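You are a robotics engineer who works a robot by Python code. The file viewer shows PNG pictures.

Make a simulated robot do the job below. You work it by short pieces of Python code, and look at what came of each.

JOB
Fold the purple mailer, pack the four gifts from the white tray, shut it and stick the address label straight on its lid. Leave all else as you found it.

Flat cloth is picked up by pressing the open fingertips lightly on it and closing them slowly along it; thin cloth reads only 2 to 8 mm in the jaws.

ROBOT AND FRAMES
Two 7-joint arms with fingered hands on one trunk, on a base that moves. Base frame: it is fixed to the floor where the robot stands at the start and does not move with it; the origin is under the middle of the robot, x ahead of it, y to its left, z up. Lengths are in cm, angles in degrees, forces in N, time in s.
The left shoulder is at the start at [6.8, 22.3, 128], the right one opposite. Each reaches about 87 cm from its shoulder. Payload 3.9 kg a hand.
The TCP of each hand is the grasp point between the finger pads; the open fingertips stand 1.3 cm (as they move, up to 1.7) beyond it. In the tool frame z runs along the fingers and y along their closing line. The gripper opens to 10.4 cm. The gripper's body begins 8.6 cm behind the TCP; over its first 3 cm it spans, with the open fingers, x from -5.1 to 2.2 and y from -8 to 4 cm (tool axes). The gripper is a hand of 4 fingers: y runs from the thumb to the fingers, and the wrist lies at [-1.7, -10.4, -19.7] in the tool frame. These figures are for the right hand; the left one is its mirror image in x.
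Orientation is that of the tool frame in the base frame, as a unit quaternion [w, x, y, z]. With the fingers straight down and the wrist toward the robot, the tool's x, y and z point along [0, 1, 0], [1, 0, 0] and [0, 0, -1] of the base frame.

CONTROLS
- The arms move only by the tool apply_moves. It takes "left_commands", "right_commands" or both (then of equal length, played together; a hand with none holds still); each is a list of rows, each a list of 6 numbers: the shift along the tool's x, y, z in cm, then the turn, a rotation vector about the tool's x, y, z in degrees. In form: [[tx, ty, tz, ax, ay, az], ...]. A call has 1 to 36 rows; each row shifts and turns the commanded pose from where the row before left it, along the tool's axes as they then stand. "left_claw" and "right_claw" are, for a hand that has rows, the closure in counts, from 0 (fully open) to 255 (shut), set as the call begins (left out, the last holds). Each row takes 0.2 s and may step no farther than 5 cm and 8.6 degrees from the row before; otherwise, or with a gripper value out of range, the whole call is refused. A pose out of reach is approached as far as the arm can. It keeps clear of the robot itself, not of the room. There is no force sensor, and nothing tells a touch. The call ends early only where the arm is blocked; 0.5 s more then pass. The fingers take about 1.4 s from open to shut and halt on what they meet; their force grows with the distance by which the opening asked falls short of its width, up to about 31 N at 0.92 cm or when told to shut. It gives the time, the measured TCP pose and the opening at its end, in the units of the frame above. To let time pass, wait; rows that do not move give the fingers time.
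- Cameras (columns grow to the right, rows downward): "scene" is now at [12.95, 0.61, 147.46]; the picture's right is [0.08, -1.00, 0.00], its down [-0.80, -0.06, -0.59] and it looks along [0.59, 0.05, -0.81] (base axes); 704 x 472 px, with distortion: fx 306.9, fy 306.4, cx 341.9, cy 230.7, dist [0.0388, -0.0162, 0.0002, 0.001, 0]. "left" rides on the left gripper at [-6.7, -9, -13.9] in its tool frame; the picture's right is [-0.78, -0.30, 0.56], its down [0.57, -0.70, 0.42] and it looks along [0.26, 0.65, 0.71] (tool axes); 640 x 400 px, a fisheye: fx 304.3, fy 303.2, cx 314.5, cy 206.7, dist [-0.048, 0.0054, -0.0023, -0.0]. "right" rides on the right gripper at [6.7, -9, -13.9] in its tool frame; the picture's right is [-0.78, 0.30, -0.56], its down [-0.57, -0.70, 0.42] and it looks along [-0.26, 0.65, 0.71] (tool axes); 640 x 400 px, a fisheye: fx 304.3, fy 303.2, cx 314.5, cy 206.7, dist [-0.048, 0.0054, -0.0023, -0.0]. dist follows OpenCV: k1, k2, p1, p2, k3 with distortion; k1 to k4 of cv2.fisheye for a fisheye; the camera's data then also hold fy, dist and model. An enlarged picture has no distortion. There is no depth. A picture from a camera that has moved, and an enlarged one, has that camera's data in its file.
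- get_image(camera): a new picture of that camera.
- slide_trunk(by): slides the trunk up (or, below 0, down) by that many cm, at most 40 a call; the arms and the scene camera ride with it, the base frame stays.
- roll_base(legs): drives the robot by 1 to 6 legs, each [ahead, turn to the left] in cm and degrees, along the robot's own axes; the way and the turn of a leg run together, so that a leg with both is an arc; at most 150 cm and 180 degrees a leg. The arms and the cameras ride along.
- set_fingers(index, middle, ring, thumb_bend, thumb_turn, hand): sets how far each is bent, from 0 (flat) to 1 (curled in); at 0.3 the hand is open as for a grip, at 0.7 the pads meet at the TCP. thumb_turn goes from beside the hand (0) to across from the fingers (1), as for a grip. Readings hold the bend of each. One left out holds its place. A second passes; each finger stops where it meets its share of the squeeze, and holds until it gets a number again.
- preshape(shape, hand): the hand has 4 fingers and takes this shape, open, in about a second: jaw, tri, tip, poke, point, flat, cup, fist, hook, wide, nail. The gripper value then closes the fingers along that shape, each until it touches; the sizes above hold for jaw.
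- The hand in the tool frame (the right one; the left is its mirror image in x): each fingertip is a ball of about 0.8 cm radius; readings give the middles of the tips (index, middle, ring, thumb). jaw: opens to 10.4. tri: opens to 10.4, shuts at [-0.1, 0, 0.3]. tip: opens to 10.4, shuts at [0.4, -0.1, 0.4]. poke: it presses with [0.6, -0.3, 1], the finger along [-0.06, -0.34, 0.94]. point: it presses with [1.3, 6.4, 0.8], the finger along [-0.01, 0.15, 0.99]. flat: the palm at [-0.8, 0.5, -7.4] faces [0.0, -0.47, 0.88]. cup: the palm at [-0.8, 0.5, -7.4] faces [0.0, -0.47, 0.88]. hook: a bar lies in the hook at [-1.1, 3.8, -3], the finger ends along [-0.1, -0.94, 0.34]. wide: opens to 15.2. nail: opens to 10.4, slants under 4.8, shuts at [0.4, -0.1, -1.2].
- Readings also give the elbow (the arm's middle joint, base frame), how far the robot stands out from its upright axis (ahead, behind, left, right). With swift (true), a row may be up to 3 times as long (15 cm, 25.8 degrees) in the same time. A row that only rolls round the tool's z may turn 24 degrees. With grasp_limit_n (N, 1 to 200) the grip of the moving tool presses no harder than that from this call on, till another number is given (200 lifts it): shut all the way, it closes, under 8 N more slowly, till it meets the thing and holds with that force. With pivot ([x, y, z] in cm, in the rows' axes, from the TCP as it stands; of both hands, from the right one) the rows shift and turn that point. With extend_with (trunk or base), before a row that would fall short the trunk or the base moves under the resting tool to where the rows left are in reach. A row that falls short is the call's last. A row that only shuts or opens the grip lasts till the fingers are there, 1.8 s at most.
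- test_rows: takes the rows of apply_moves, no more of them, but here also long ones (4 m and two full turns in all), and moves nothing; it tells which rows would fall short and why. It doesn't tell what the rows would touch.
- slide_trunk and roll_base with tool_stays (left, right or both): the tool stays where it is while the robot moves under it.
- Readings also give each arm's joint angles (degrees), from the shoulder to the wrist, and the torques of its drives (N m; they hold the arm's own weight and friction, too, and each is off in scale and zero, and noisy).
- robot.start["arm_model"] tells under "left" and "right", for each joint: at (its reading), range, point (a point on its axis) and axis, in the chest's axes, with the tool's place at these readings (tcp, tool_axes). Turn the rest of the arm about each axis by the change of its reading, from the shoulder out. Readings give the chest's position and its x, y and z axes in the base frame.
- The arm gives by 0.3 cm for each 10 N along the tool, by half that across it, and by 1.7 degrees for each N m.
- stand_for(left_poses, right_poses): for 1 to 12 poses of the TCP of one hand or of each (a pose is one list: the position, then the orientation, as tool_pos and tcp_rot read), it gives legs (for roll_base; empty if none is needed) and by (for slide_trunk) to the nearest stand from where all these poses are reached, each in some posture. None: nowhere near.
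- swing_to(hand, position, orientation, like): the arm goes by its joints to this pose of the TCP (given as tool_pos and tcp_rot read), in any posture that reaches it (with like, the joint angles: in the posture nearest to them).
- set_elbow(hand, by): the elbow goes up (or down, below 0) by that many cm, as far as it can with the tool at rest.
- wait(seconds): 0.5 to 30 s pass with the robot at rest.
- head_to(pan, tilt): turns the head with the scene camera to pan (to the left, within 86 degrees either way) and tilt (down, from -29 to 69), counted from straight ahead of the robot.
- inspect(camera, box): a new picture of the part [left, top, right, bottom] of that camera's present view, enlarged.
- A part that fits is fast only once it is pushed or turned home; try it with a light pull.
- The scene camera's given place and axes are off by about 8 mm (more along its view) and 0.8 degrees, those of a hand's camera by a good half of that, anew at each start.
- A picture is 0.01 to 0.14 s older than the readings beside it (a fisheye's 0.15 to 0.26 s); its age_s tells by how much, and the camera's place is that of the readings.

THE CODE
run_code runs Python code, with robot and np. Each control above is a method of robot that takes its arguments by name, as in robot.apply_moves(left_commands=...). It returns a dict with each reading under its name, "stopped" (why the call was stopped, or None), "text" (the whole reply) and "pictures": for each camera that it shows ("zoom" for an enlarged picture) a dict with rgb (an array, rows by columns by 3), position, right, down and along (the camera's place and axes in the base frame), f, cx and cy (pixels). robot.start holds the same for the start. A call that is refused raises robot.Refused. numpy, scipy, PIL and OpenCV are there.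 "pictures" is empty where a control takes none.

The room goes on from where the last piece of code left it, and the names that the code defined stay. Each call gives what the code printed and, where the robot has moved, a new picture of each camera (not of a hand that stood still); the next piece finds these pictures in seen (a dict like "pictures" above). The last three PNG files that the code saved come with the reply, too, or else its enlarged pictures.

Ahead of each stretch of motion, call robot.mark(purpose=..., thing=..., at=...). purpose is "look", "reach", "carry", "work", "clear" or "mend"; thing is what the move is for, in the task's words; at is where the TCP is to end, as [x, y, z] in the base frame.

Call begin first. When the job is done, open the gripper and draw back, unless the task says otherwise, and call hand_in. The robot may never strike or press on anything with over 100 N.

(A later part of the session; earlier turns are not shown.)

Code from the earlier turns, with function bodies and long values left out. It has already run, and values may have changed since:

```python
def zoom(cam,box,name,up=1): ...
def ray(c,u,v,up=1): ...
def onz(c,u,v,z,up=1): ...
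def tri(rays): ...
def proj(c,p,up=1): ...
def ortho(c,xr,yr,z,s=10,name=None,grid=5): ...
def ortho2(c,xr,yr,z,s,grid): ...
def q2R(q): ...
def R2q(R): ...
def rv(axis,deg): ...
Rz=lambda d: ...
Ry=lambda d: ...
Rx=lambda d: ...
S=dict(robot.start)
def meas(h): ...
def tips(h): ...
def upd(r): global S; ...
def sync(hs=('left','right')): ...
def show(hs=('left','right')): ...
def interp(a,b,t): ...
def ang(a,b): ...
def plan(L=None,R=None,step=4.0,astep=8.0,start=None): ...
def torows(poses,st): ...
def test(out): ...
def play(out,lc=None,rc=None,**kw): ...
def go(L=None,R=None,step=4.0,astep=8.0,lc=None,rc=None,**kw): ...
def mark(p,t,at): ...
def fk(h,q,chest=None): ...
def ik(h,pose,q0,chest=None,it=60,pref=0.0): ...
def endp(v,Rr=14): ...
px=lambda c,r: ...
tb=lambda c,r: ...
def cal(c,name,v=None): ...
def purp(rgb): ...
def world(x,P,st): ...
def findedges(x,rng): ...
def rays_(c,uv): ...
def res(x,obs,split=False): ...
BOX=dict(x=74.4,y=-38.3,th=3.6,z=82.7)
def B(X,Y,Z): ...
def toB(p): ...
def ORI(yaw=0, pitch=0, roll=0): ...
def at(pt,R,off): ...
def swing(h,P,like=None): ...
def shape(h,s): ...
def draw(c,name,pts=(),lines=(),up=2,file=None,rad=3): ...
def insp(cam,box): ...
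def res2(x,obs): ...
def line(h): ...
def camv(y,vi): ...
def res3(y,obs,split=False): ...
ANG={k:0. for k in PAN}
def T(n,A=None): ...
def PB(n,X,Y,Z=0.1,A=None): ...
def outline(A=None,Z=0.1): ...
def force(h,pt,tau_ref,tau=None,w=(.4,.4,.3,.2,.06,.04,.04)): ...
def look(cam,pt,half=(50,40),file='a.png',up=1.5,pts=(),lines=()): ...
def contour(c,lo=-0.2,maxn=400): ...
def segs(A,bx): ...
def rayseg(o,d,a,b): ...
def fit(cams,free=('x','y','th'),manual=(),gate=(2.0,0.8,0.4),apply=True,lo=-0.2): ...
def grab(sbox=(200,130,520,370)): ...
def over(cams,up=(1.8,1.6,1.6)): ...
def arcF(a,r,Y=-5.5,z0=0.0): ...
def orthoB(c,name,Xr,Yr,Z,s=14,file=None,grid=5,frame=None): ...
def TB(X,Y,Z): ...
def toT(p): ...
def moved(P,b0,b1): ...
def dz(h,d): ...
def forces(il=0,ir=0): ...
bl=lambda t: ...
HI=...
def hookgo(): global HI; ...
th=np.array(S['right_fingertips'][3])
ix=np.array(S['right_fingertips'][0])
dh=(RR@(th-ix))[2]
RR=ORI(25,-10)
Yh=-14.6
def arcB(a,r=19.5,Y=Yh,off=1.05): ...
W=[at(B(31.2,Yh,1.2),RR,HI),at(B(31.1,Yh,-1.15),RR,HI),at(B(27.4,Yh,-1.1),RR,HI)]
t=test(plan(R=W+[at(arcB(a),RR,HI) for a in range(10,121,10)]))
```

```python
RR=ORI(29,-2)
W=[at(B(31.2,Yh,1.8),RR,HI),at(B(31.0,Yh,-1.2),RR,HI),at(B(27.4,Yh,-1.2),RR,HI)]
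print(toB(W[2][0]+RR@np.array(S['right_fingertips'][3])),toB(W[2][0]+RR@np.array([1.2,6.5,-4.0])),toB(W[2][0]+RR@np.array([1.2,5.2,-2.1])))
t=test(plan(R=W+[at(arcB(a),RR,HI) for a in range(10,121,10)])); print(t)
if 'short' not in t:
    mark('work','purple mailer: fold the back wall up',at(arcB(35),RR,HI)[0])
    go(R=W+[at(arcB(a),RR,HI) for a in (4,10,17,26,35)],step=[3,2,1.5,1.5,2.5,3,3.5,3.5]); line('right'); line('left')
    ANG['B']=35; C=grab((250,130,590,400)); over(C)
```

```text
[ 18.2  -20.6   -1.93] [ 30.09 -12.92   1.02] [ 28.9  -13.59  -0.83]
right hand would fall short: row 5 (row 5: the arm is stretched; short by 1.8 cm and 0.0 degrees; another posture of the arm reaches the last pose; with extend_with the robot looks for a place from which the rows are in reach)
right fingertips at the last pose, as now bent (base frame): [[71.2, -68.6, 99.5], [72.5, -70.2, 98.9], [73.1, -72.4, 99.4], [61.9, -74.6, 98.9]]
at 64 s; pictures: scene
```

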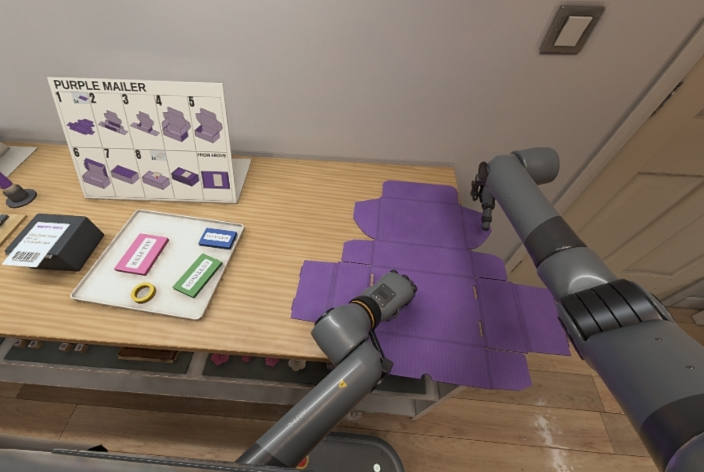

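```python
chest=(np.array(S['chest position']),np.array(S['chest axes']).T)
for dzz in (0,-5):
  for yaw,pt in ((29,-2),(29,5),(20,0)):
    for P in [(31.2,Yh,1.8),(31.0,Yh,-1.2),(27.8,Yh,-1.3)]:
        q,e,mg,pts=ik('right',at(B(*P),ORI(yaw,pt),HI),S['right_joint angles'],(chest[0]+[0,0,dzz],chest[1])); print(dzz,yaw,pt,P,q,round(e,2))
print(S['right_joint angles'])
print(test(plan(R=W)))
```

```text
0 29 -2 (31.2, -14.6, 1.8) [ 48.02  27.67 -18.56  31.79  60.41 -49.03 -39.3 ] 0.0
0 29 -2 (31.0, -14.6, -1.2) [ 53.32  30.49 -48.27  23.7   90.71 -38.58 -43.13] 0.56
0 29 -2 (27.8, -14.6, -1.3) [ 36.52  29.52 -18.35  46.51  57.05 -48.5  -33.52] 0.0
0 29 5 (31.2, -14.6, 1.8) [ 41.74  29.31 -16.28  39.77  64.45 -44.8  -41.86] 0.0
0 29 5 (31.0, -14.6, -1.2) [ 51.07  28.29 -31.61  20.55  87.63 -37.88 -55.38] 0.09
0 29 5 (27.8, -14.6, -1.3) [ 32.42  30.55 -16.86  50.24  62.69 -42.87 -38.2 ] 0.0
0 20 0 (31.2, -14.6, 1.8) [ 38.78  28.55 -18.24  46.89  49.37 -46.23 -19.88] 0.0
0 20 0 (31.0, -14.6, -1.2) [ 41.68  26.26 -19.49  37.44  53.04 -41.35 -25.36] 0.0
0 20 0 (27.8, -14.6, -1.3) [ 30.42  29.26 -18.22  55.36  46.98 -44.68 -17.07] 0.0
-5 29 -2 (31.2, -14.6, 1.8) [ 42.41  31.84 -16.51  49.04  55.3  -56.73 -29.41] 0.0
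-5 29 -2 (31.0, -14.6, -1.2) [ 43.79  29.97 -17.67  42.25  57.18 -52.67 -33.39] 0.0
-5 29 -2 (27.8, -14.6, -1.3) [ 33.15  32.84 -16.04  59.22  53.49 -55.49 -26.37] 0.0
-5 29 5 (31.2, -14.6, 1.8) [ 37.39  32.84 -14.56  54.22  59.02 -51.1  -31.96] 0.0
-5 29 5 (31.0, -14.6, -1.2) [ 38.61  31.13 -15.63  47.94  61.35 -47.51 -36.4 ] 0.0
-5 29 5 (27.8, -14.6, -1.3) [ 29.    33.64 -14.58  62.62  57.74 -49.04 -29.72] 0.0
-5 20 0 (31.2, -14.6, 1.8) [ 36.29  31.52 -15.93  58.27  46.4  -53.71 -14.31] 0.0
-5 20 0 (31.0, -14.6, -1.2) [ 36.79  30.02 -17.2   53.08  47.55 -49.54 -16.85] 0.0
-5 20 0 (27.8, -14.6, -1.3) [ 28.16  32.   -15.68  66.05  44.46 -52.07 -12.16] 0.0
[41.0, 25.4, -19.9, 48.8, 30.5, -57.5, 12.4]
right hand would fall short: row 5 (row 5: the arm is stretched; short by 1.8 cm and 0.0 degrees; another posture of the arm reaches the last pose; with extend_with the robot looks for a place from which the rows are in reach)
right fingertips at the last pose, as now bent (base frame): [[99.5, -68.5, 80.8], [100.9, -70.1, 80.2], [101.4, -72.3, 80.7], [90.2, -74.5, 80.2]]
at 64 s; pictures: scene
```

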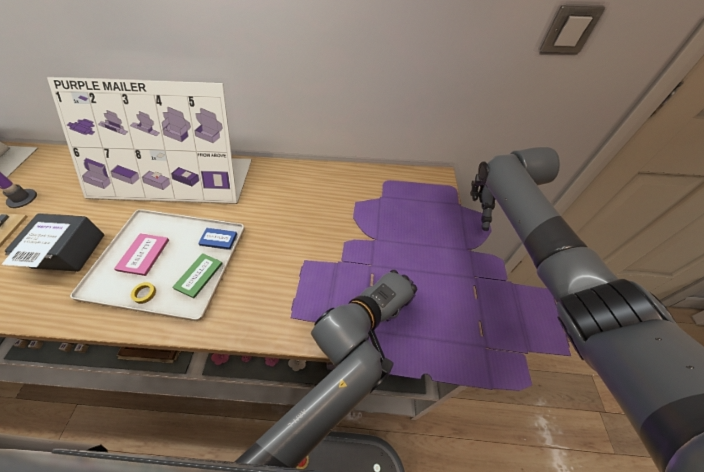

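```python
RR=ORI(22,0); Yh=-14.9
def arcB(a,r=19.7,Y=Yh,off=1.05):
    a=np.radians(a); return B(7.92+r*np.cos(a)+off*np.sin(a),Y,0.1+r*np.sin(a)-off*np.cos(a))
W=[at(B(30.6,-16.0,1.8),RR,HI),at(B(30.3,-16.0,-1.25),RR,HI),at(B(27.7,Yh,-1.25),RR,HI)]
print(toB(W[2][0]+RR@np.array(S['right_fingertips'][3])))
t=test(plan(R=W,step=1.5))+test(plan(R=W+[at(arcB(a),RR,HI) for a in range(10,121,10)])); print(t)
if 'short' not in t:
    mark('work','purple mailer: fold the back wall up',at(arcB(35),RR,HI)[0])
    go(R=W+[at(arcB(a),RR,HI) for a in (4,10,17,26,35)],step=[3,1.6,1.5,1.5,2.5,3,3.5,3.5]); line('right'); line('left')
    ANG['B']=35; C=grab((250,130,590,400)); over(C)
```

```text
[ 17.87 -19.72  -2.36]
every row is in reach
right fingertips at the last pose, as now bent (base frame): [[99.8, -68.8, 80.7], [101.0, -70.6, 80.1], [101.2, -72.9, 80.6], [89.9, -73.6, 79.7]]every row is in reach
right fingertips at the last pose, as now bent (base frame): [[71.1, -68.9, 99.7], [72.2, -70.7, 99.1], [72.5, -73.0, 99.6], [61.1, -73.7, 98.7]]
r cmdz 90.87 err [-0.05 -0.03  0.04] [-0.06 -0.1  -0.18] tau [14.39, 8.25, 6.61, 7.95, -0.59, 0.49, -0.05] tips [1.04, 3.41, -1.67] [0.25, -7.51, -0.56]
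l cmdz 82.68 err [-0.04 -0.17  0.54] [-0.62 -0.28 -0.1 ] tau [0.54, -3.02, -0.16, 3.59, -0.47, -0.87, -0.3] tips [-0.57, -0.86, -0.08] [-0.64, -0.29, -3.98]
at 68 s; pictures: scene, right, a.png, b.png, c.png
```

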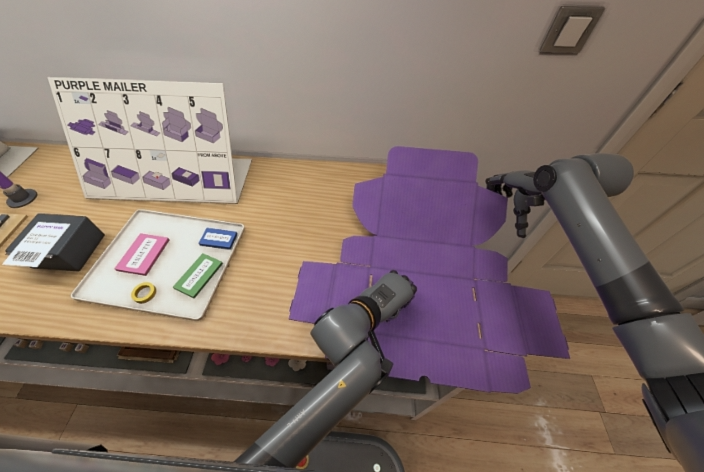

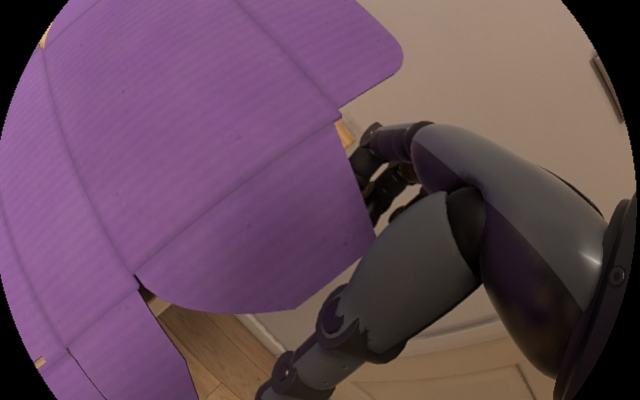

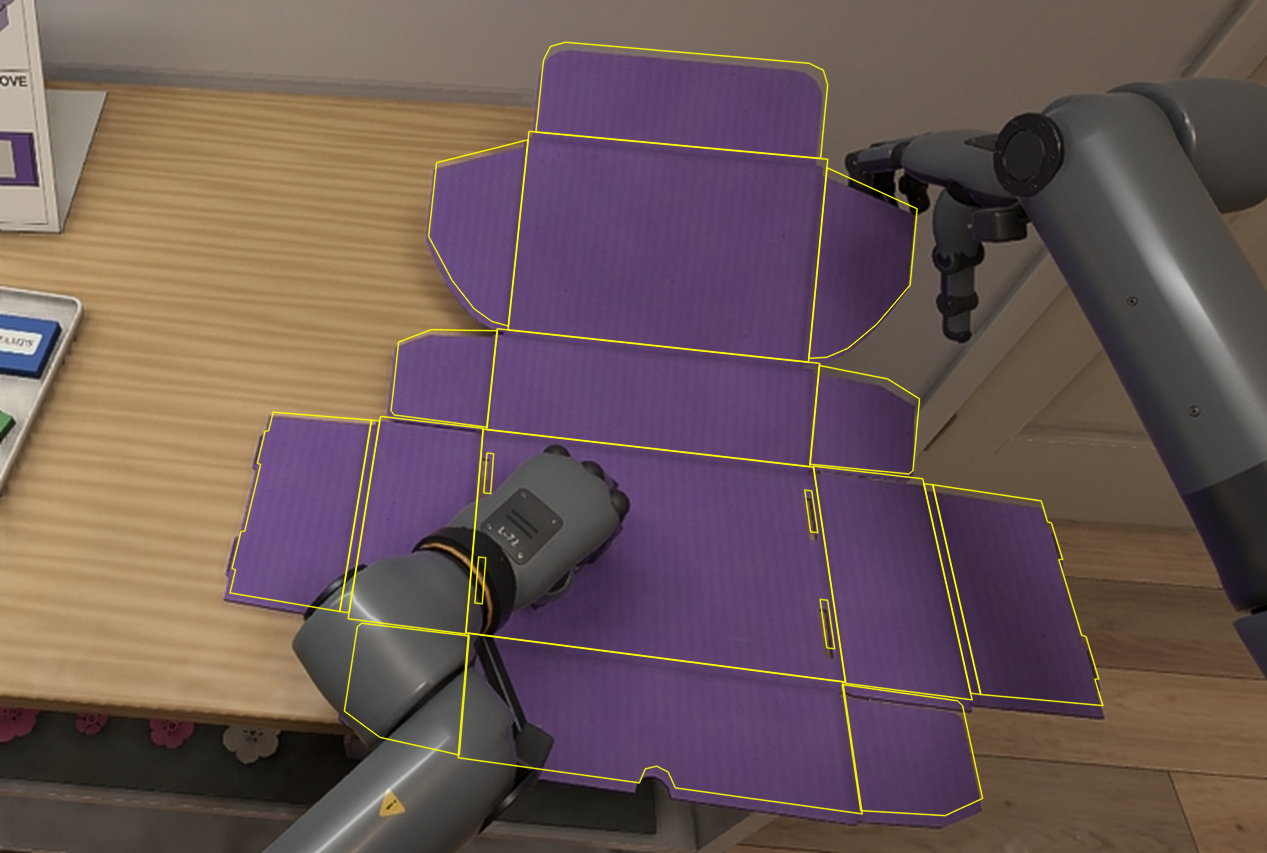

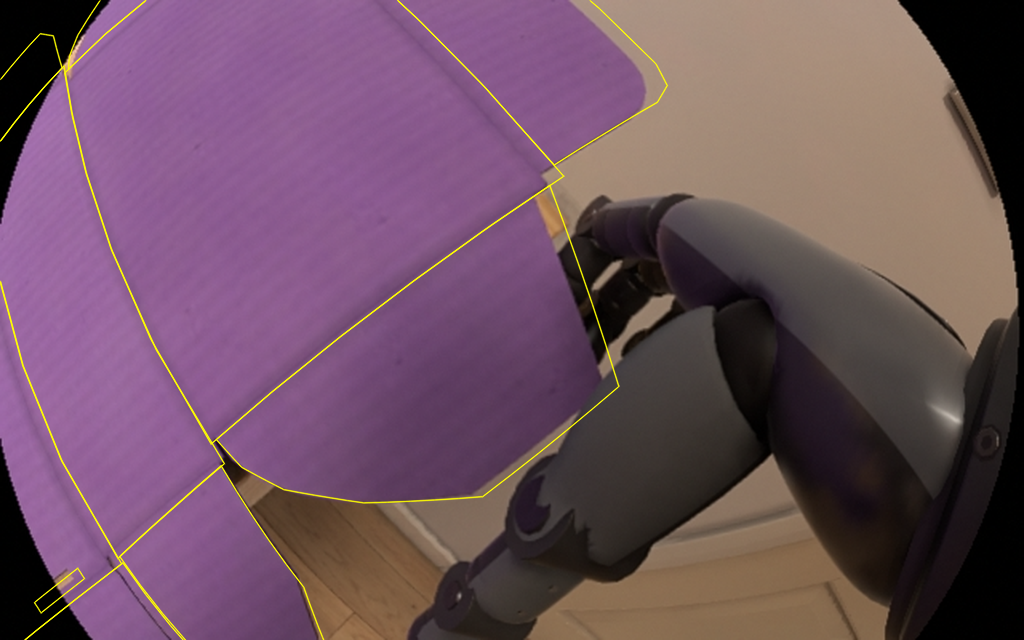

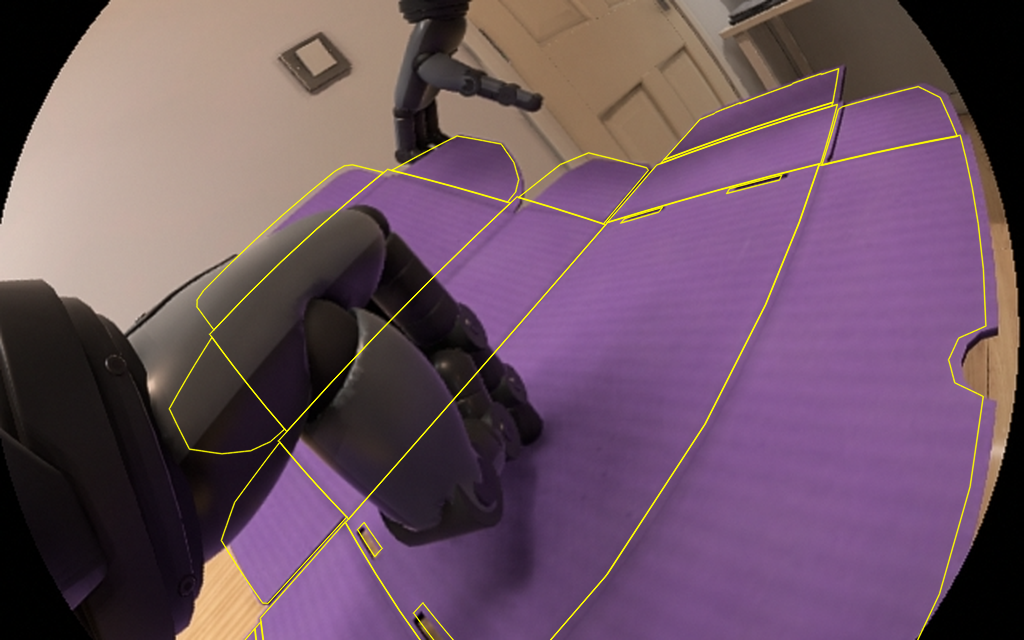

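```python
fit(C,free=('x','y','th','B','lid','flR'),gate=(1.2,0.7,0.4),lo=-0.04); print(force('left',tips('left')[0],np.array([1.5,-5.0,-1.7,9.3,-0.8,0.85,0])),toB(tips('left')[0]),toB(tips('right')[0]))
p,R=meas('left')
for n,o in dict(mcpI=(-1.2,3.3,-8.3),mcpR=(3.6,3.0,-9),pipM=(1.1,3.3,-2.9),pipR=(3.3,2.9,-3.8),wrist=(1.7,-10.4,-19.7)).items():
    b=toB(p+R@np.array(o)); print(n,b,'max angle',round(float(np.degrees(np.arctan2(b[2],b[0]-7.92)-np.arcsin(1.3/np.hypot(b[2],b[0]-7.92))))))
```

```text
fit {'x': 71.59, 'y': -53.7, 'th': 0.12, 'B': 25.89, 'lid': 10.33, 'flR': 8.46} n [(338, 400), (400, 400), (356, 400)] rms 0.11 
(array([-7.02,  2.85, 13.94]), 4.4520762285453825) [-1.21  4.23  0.88] [ 25.09 -15.11  10.58]
mcpI [-1.79  3.95 10.09] max angle 129
mcpR [ 0.7   8.1  10.54] max angle 119
pipM [1.65 4.15 5.34] max angle 131
pipR [2.39 6.37 5.93] max angle 124
wrist [-13.77  17.02  13.53] max angle 145
at 68 s; pictures: none, as the robot has not moved
```

```python
mark('work','purple mailer: fold the back wall up',at(arcB(98,19.3),RR,HI)[0])
go(R=[at(arcB(a,r),RR,HI) for a,r in ((42,19.4),(50,19.3),(58,19.3),(66,19.3),(74,19.3),(82,19.3),(90,19.3),(98,19.3))],step=3); line('right'); line('left')
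ANG['B']=88; C=grab((250,130,590,400)); fit(C,free=('x','y','th','B','lid','flR'),gate=(2,1.2,0.7,0.4),lo=-0.04); over(C)
```

```text
r cmdz 99.69 err [ 0.02 -0.13  0.19] [ 0.03 -0.16 -0.18] tau [5.86, 8.09, 6.07, 6.64, -0.64, 0.31, 0.0] tips [1.12, 3.49, -1.57] [0.25, -7.51, -0.56]
l cmdz 82.68 err [-0.   -0.2   0.53] [-0.62 -0.28 -0.1 ] tau [0.13, -3.1, -0.47, 4.07, -0.36, -0.97, -0.3] tips [-0.57, -0.86, -0.08] [-0.66, -0.37, -4.01]
fit {'x': 71.43, 'y': -53.68, 'th': -0.08, 'B': 89.95, 'lid': 7.76, 'flR': 7.4} n [(325, 400), (360, 400), (365, 400)] rms 0.11
at 70 s; pictures: scene, right, a.png, b.png, c.png
```

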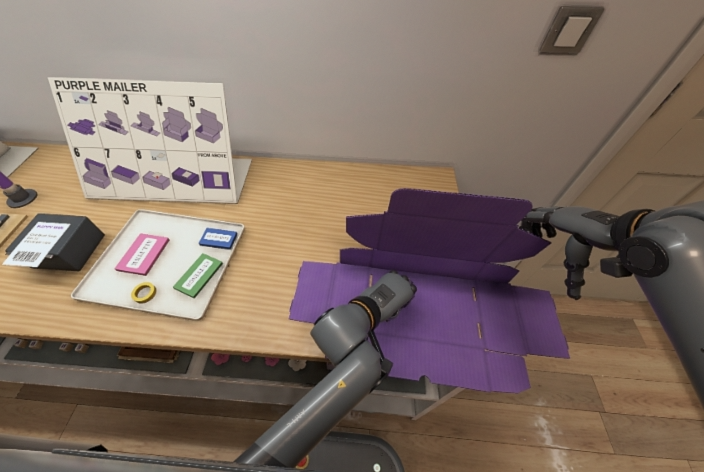

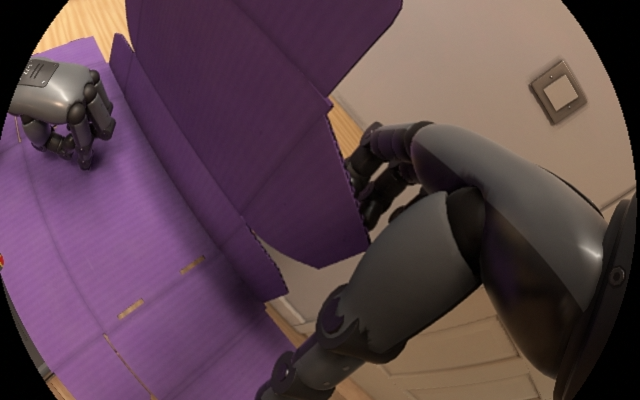

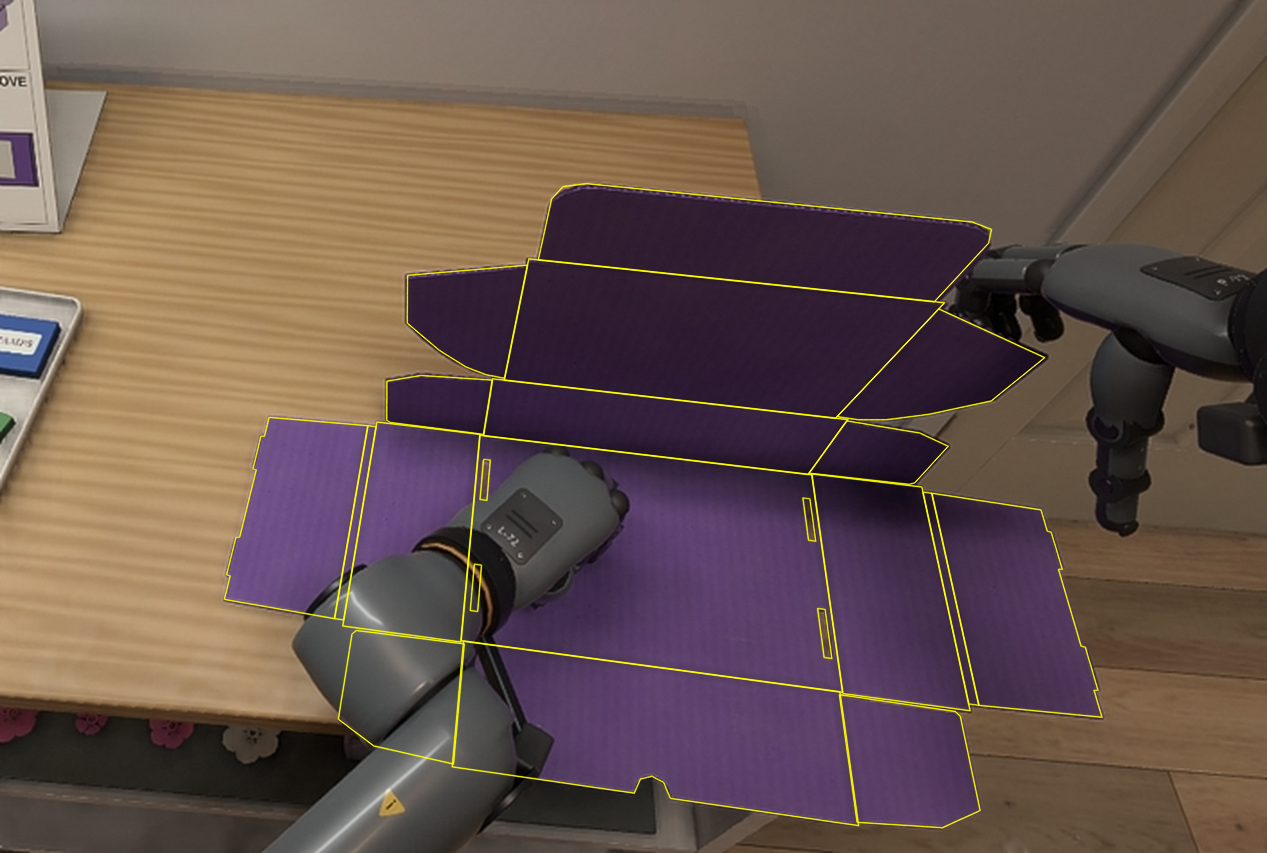

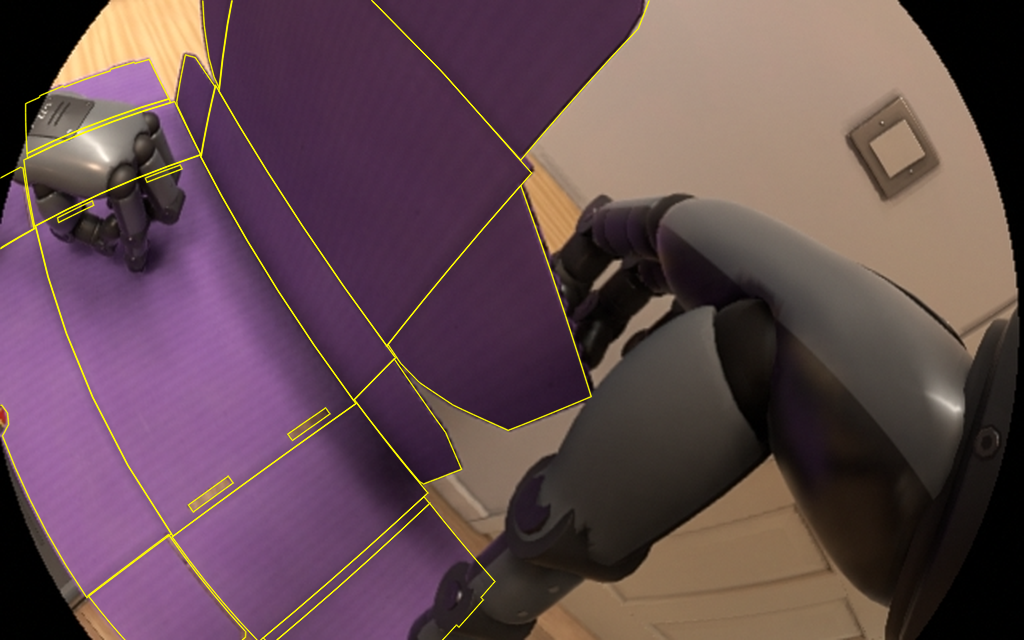

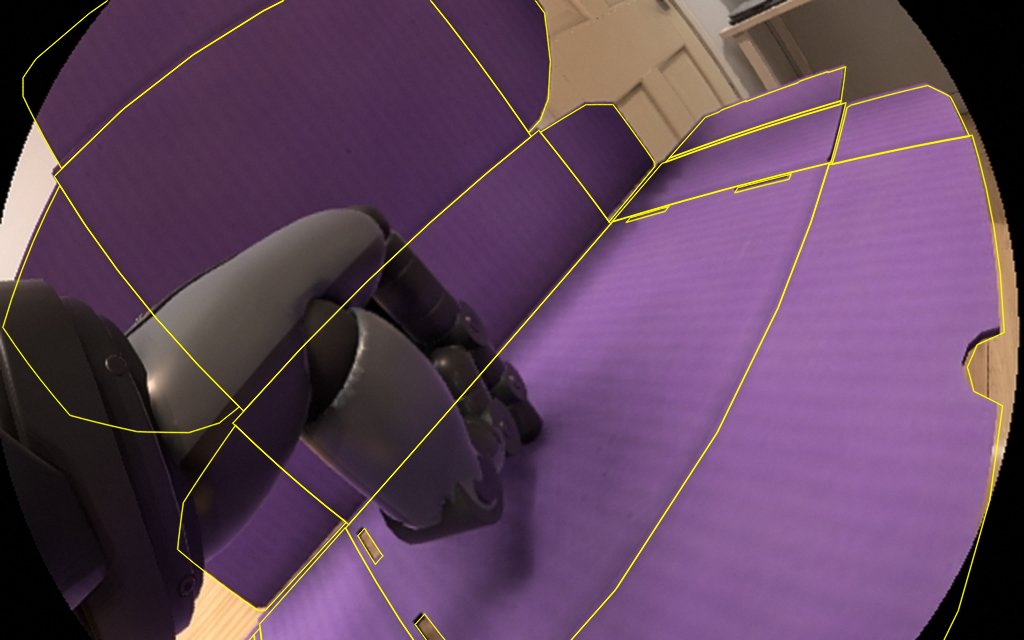

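```python
mark('work','purple mailer: overfold the back wall and ease off',at(arcB(84,19.6),RR,HI)[0])
go(R=[at(arcB(a,r),RR,HI) for a,r in ((104,19.3),(110,19.3),(115,19.3),(115,19.3),(108,19.4),(100,19.5),(92,19.6),(84,19.6))],step=3); line('right'); line('left')
ANG.update(B=90,lid=0,flR=0); C=grab((250,130,590,400)); fit(C,free=('x','y','th','B','lid','flR'),gate=(2,1.2,0.7,0.4),lo=-0.04); over(C[:2])
```

```text
r cmdz 99.81 err [-0.07 -0.2   0.05] [-0.06  0.32 -0.03] tau [7.3, 7.89, 7.57, 6.93, -0.88, 0.58, -0.01] tips [1.03, 3.42, -1.63] [0.25, -7.51, -0.56]
l cmdz 82.68 err [ 0.01 -0.21  0.54] [-0.63 -0.25 -0.  ] tau [0.74, -2.46, -0.17, 3.5, -0.16, -0.83, -0.28] tips [-0.57, -0.86, -0.08] [-0.66, -0.37, -4.01]
fit {'x': 71.52, 'y': -53.68, 'th': -0.03, 'B': 78.73, 'lid': 6.44, 'flR': 4.05} n [(322, 400), (373, 400), (380, 400)] rms 0.15
at 72 s; pictures: scene, right, a.png, b.png
```

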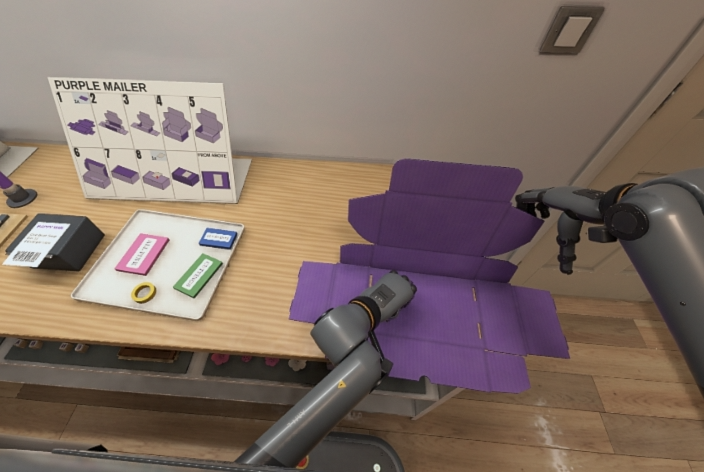

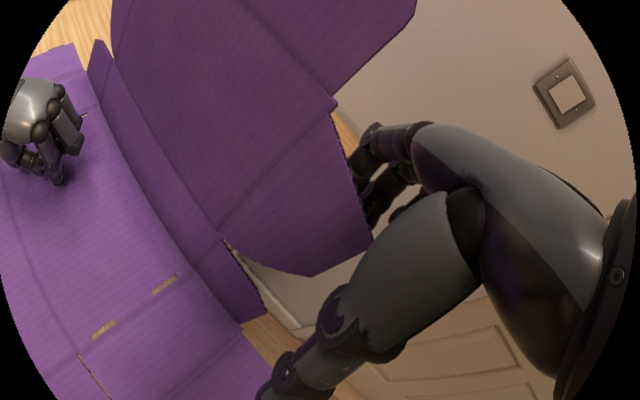

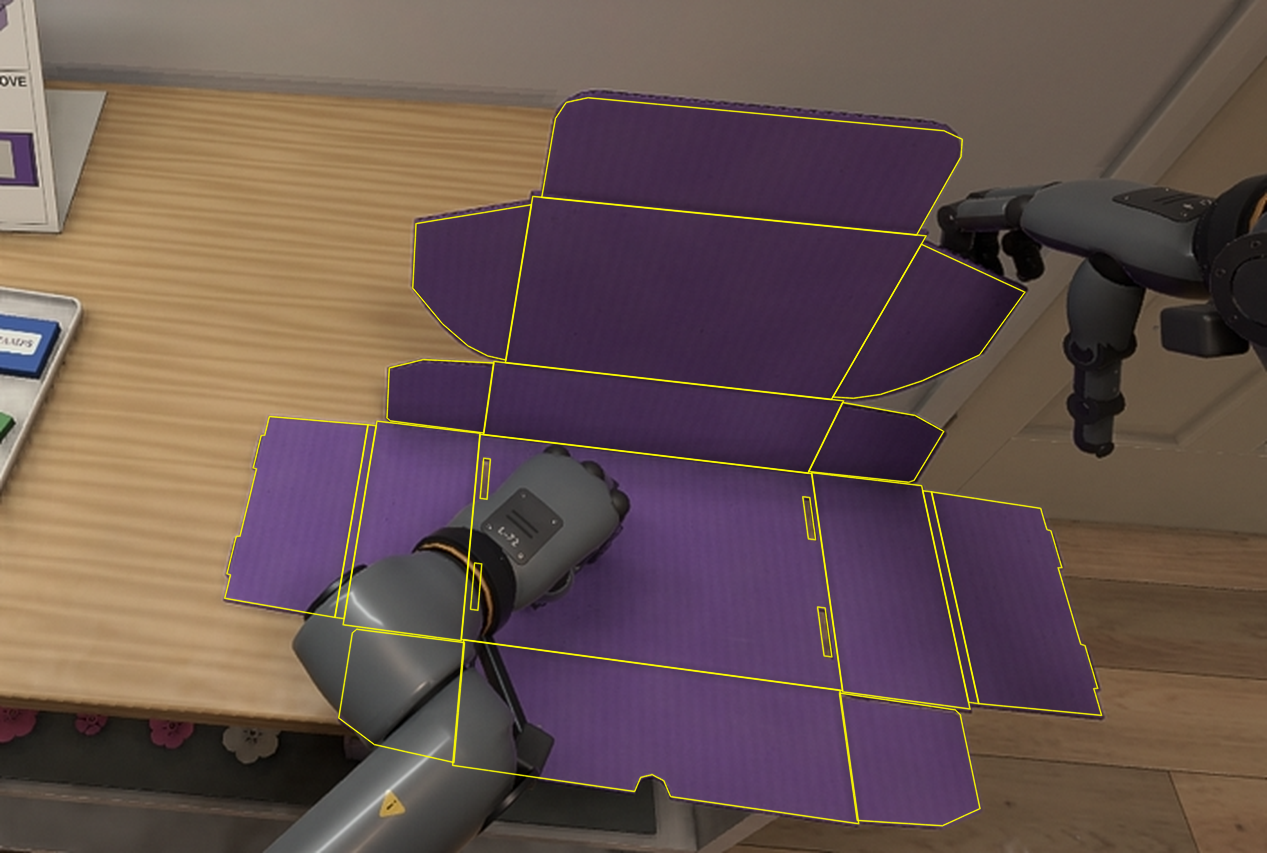

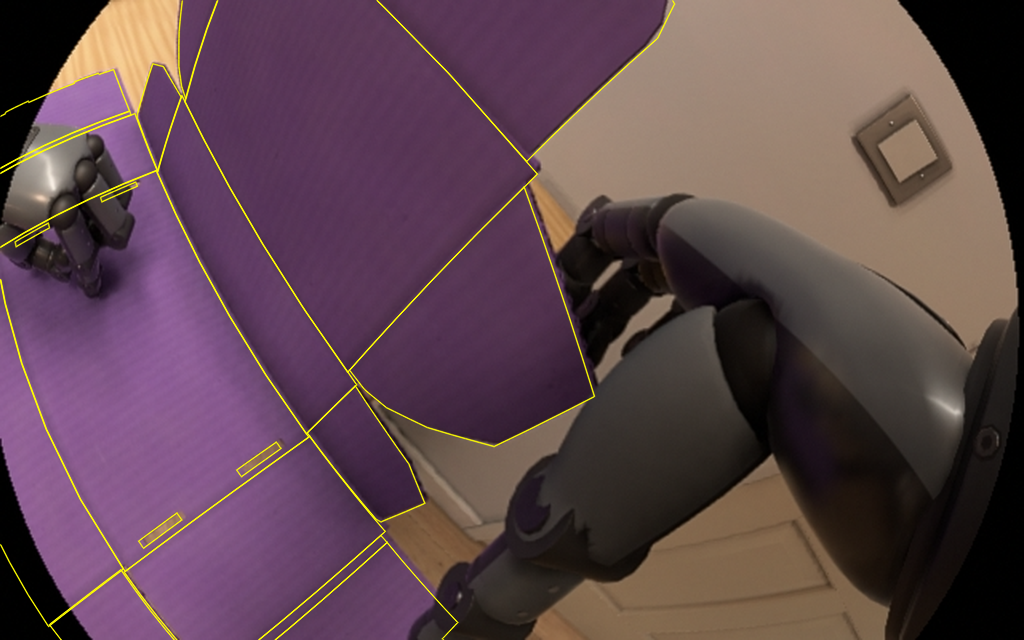

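```python
mark('work','purple mailer: let the back wall settle',at(arcB(58,19.7),RR,HI)[0])
go(R=[at(arcB(a,r),RR,HI) for a,r in ((76,19.7),(67,19.7),(58,19.7))],step=3.2); line('right')
ANG.update(B=70,lid=2,flR=0); C=grab((250,110,590,400)); fit(C,free=('x','y','th','B','lid','flR'),gate=(3,2,1.2,0.7,0.4),lo=-0.04); over(C[:2])
```

```text
r cmdz 96.58 err [0.   0.06 0.24] [-0.03  0.16 -0.03] tau [10.61, 8.27, 7.15, 7.27, -0.84, 0.64, 0.04] tips [1.03, 3.42, -1.63] [0.25, -7.51, -0.56]
fit {'x': 71.59, 'y': -53.71, 'th': -0.01, 'B': 55.0, 'lid': 4.19, 'flR': 2.72} n [(318, 400), (400, 400), (370, 400)] rms 0.13
at 73 s; pictures: scene, right, a.png, b.png
```

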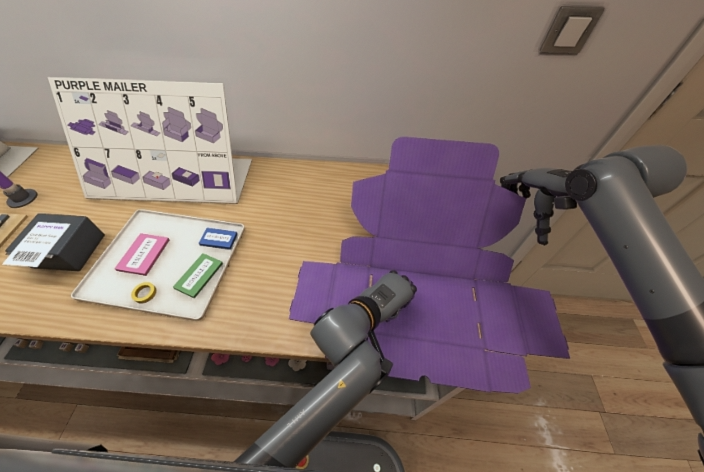

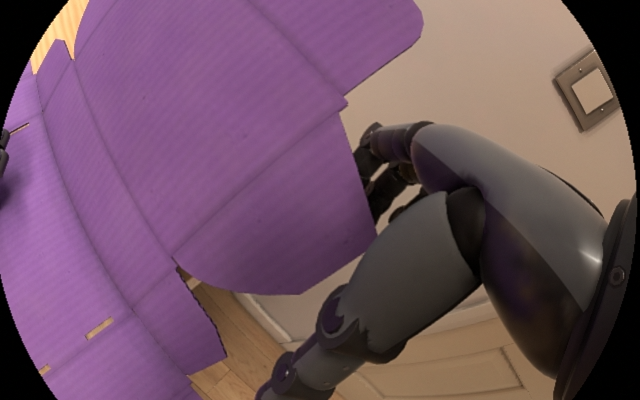

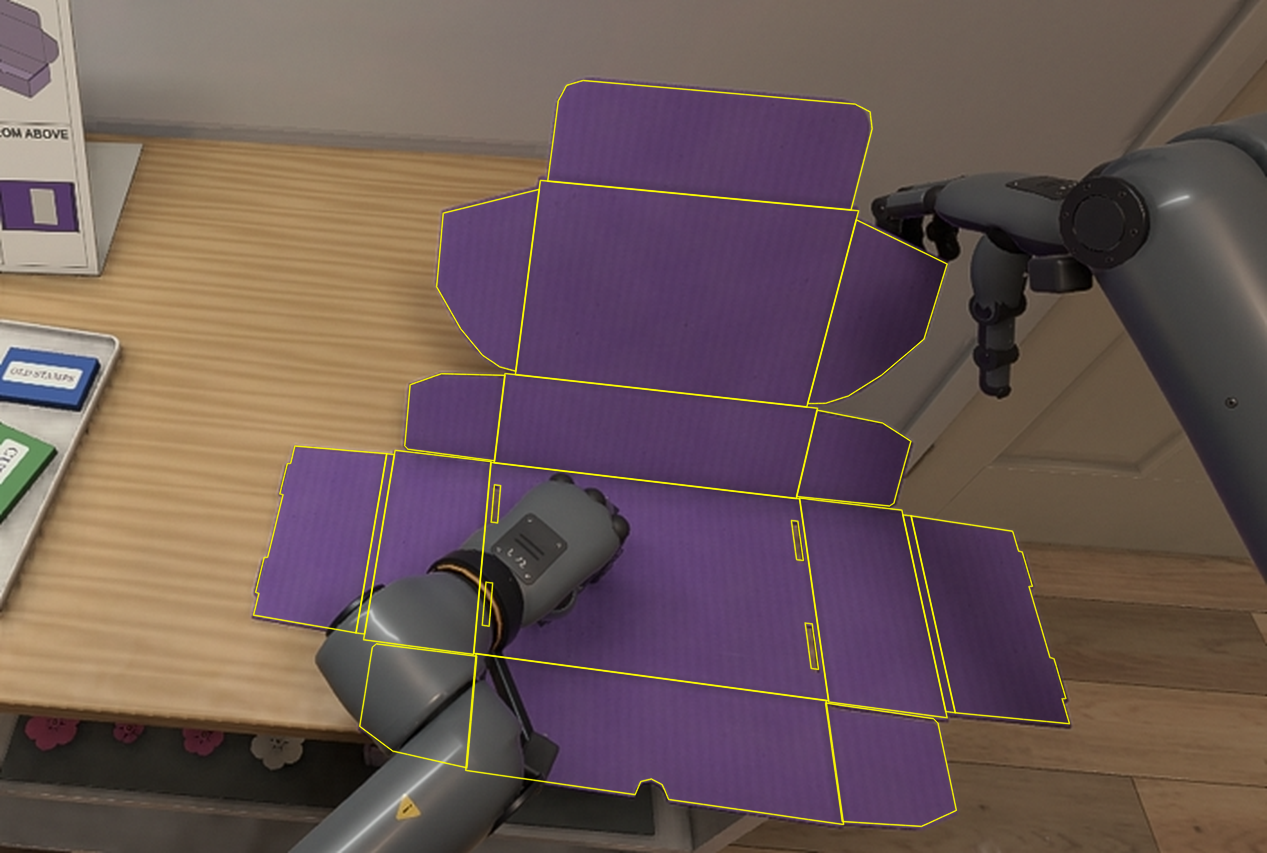

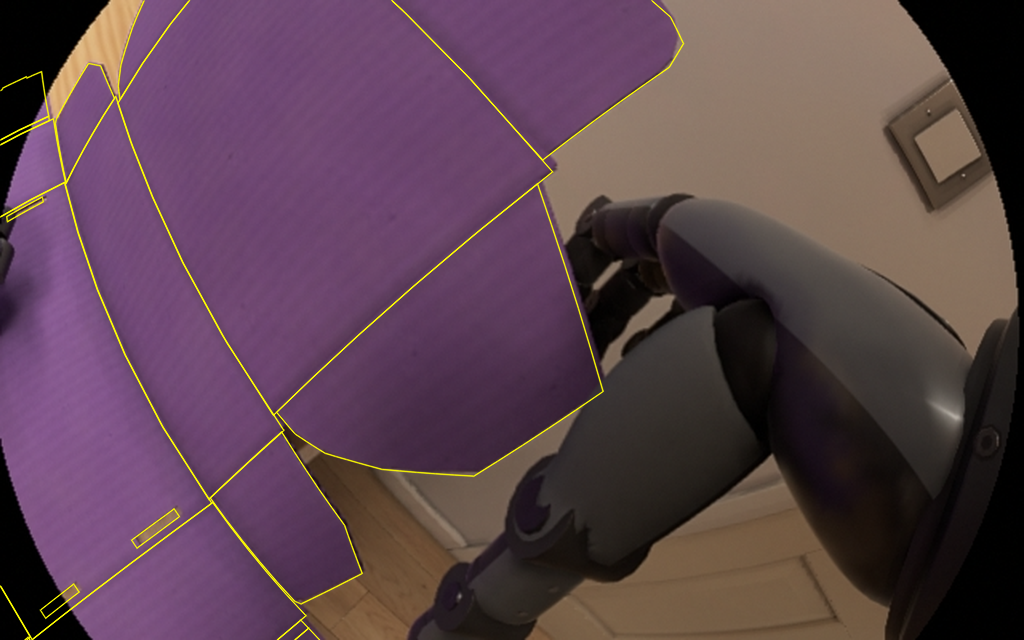

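```python
LT=np.array([-0.66,-0.05,0.23]); RL=ORI(-80,28)
Lw=[dz('left',2.6),at(B(0,24.5,2.8),RL,LT),at(B(0,24.5,0.42),RL,LT)]
Rw=[at(arcB(a,19.3),RR,HI) for a in (66,74,82,90,98,106,114,122,130,138,145,152)]
t=test(plan(L=Lw))+test(plan(R=Rw)); print(t)
if 'short' not in t:
    mark('reach','purple mailer: hold it by the left panel',Lw[-1][0])
    go(L=Lw,step=[2.6,4,0.8]); line('left')
    mark('work','purple mailer: overfold the back wall',Rw[-1][0])
    go(R=Rw+[Rw[-1]]*3,step=3); line('right')
    ANG.update(B=143,lid=8,flR=7); C=grab((250,130,590,440)); fit(C,free=('x','y','th','B','lid','flR'),gate=(3,2,1.2,0.7,0.4),lo=-0.04); over(C)
```

```text
every row is in reach
left fingertips at the last pose, as now bent (base frame): [[71.6, -28.4, 82.3], [73.0, -26.5, 86.4], [74.7, -25.5, 87.1], [71.2, -27.0, 86.0]]every row is in reach
right fingertips at the last pose, as now bent (base frame): [[62.9, -68.7, 92.1], [64.1, -70.5, 91.5], [64.3, -72.8, 92.0], [53.0, -73.5, 91.1]]
l cmdz 82.65 err [ 0.   -0.05  0.58] [-0.6  -0.03  0.06] tau [9.06, 3.39, 2.51, 0.78, -0.29, -1.13, -0.28] tips [-0.69, 0.04, 0.3] [-0.63, -0.27, -4.0]
r cmdz 90.42 err [-0.25  0.03  0.06] [ 0.13 -0.22  0.13] tau [3.07, 4.36, 3.67, 2.7, -0.03, -0.36, -0.05] tips [1.13, 3.4, -1.55] [0.28, -7.7, -0.57]
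fit {'x': 70.54, 'y': -53.94, 'th': -2.95, 'B': 136.19, 'lid': 18.46, 'flR': 1.49} n [(284, 400), (399, 400), (360, 400)] rms 0.11
at 80 s; pictures: scene, right, left, a.png, b.png, c.png
```

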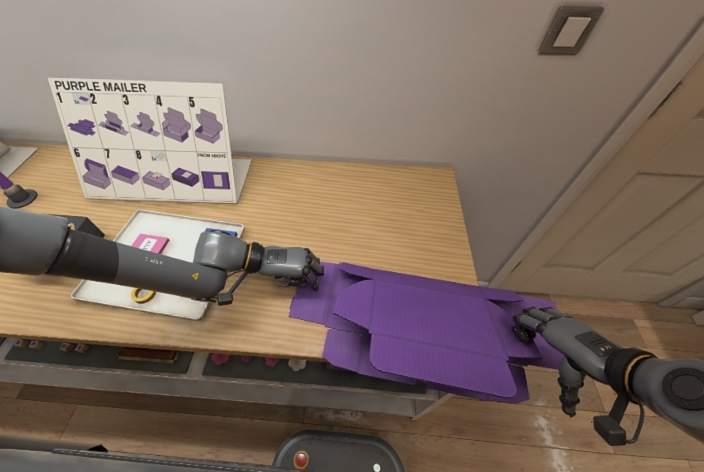

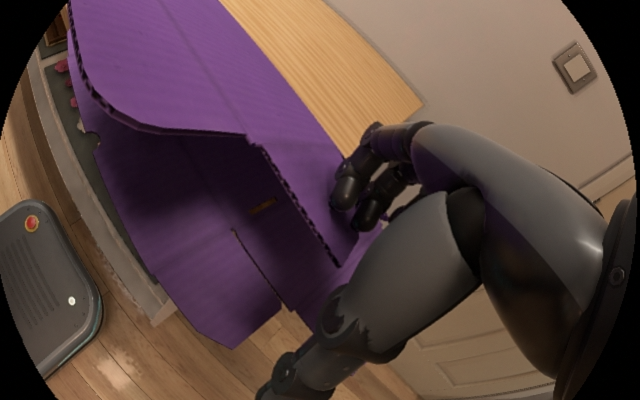

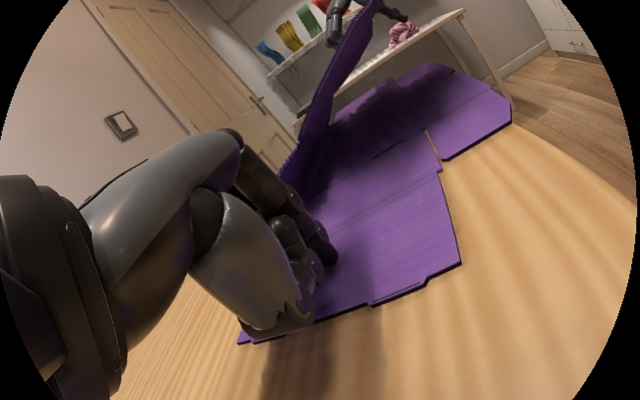

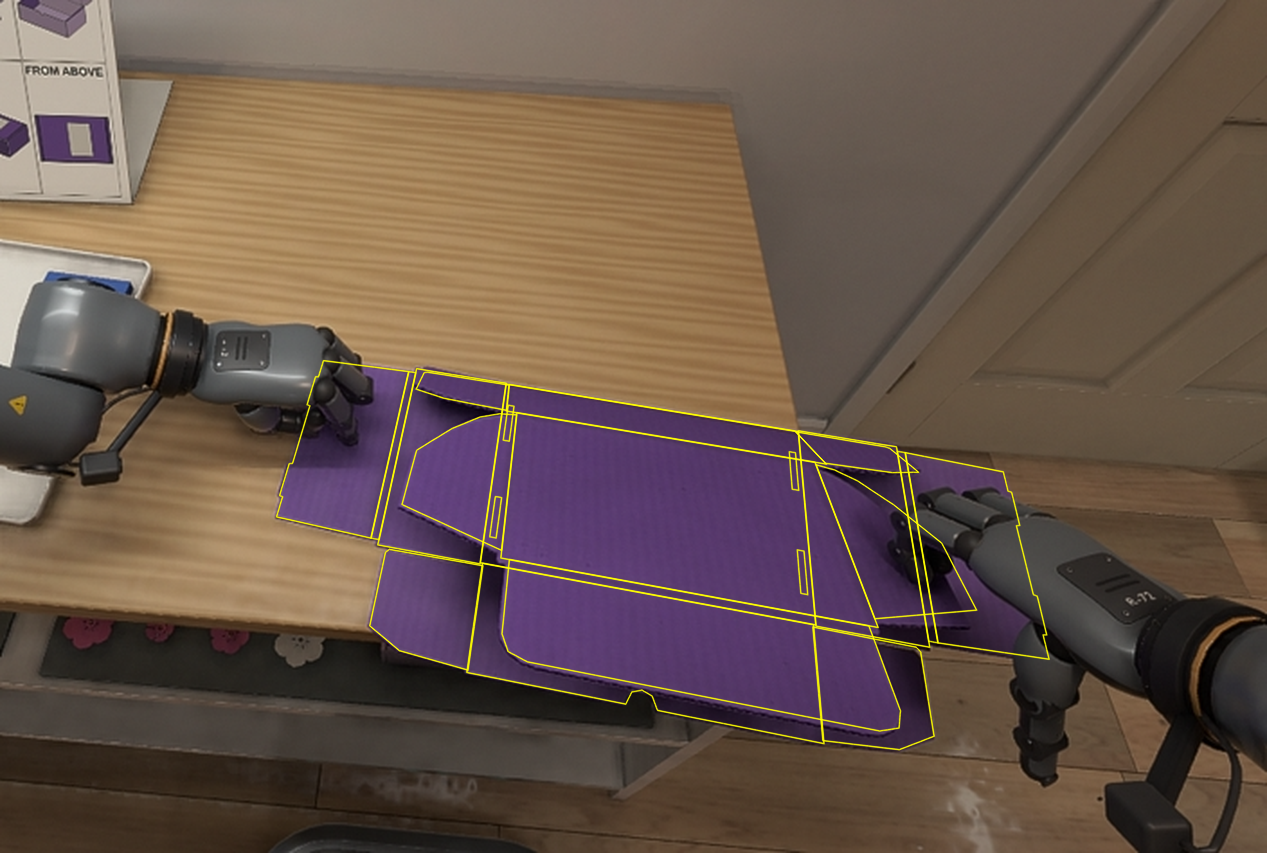

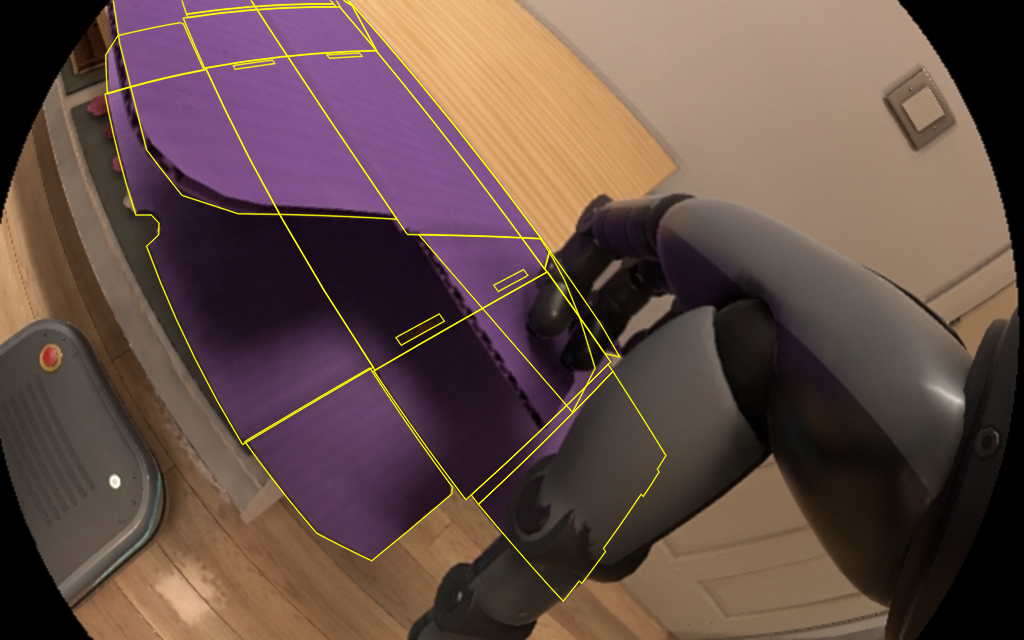

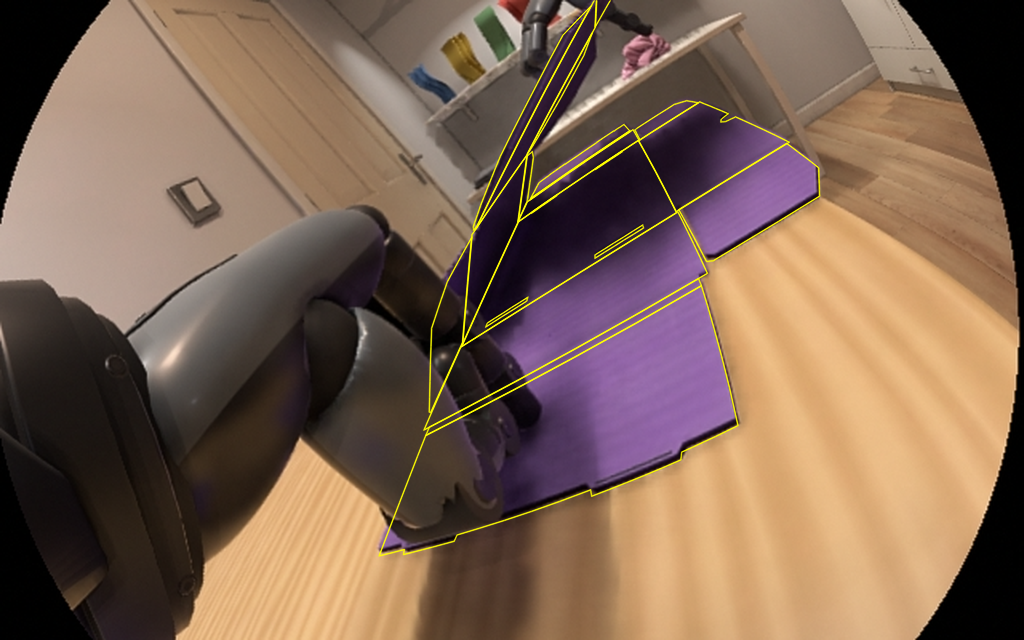

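```python
BOXold=dict(BOX); BOX.update(x=71.59,y=-53.71,th=0.0); pa=[arcB(a,19.3) for a in (144,135)]; BOX.update(BOXold)
Rw=[at(p_,RR,HI) for p_ in pa]+[at(arcB(a,19.6),RR,HI) for a in (124,114,104,94,85,76)]
mark('work','purple mailer: let the back wall settle',Rw[-1][0])
go(R=Rw,step=3.6); line('right')
ANG.update(B=75,lid=5,flR=3); C=grab((250,110,590,400)); fit(C,free=('x','y','th','B','lid','flR'),gate=(3,2,1.2,0.7,0.4),lo=-0.04); over(C[:2])
def dist(n,P):
    R,t=T(n); return (toB(P)-t)@R
print(dist('flR',tips('right')[0]),dist('flR',tips('right')[1]))
```

```text
r cmdz 99.19 err [-0.15 -0.06 -0.02] [ 0.13 -0.22  0.13] tau [9.96, 4.42, 6.72, -0.99, -0.08, -0.04, 0.0] tips [0.94, 3.4, -1.61] [0.28, -7.7, -0.57]
fit {'x': 70.19, 'y': -53.71, 'th': -3.48, 'B': 71.04, 'lid': 4.8, 'flR': 3.59} n [(362, 400), (396, 400), (334, 400)] rms 0.15 
[ 27.58 -15.08  -0.88] [ 27.28 -16.69  -2.32]
at 83 s; pictures: scene, right, a.png, b.png
```

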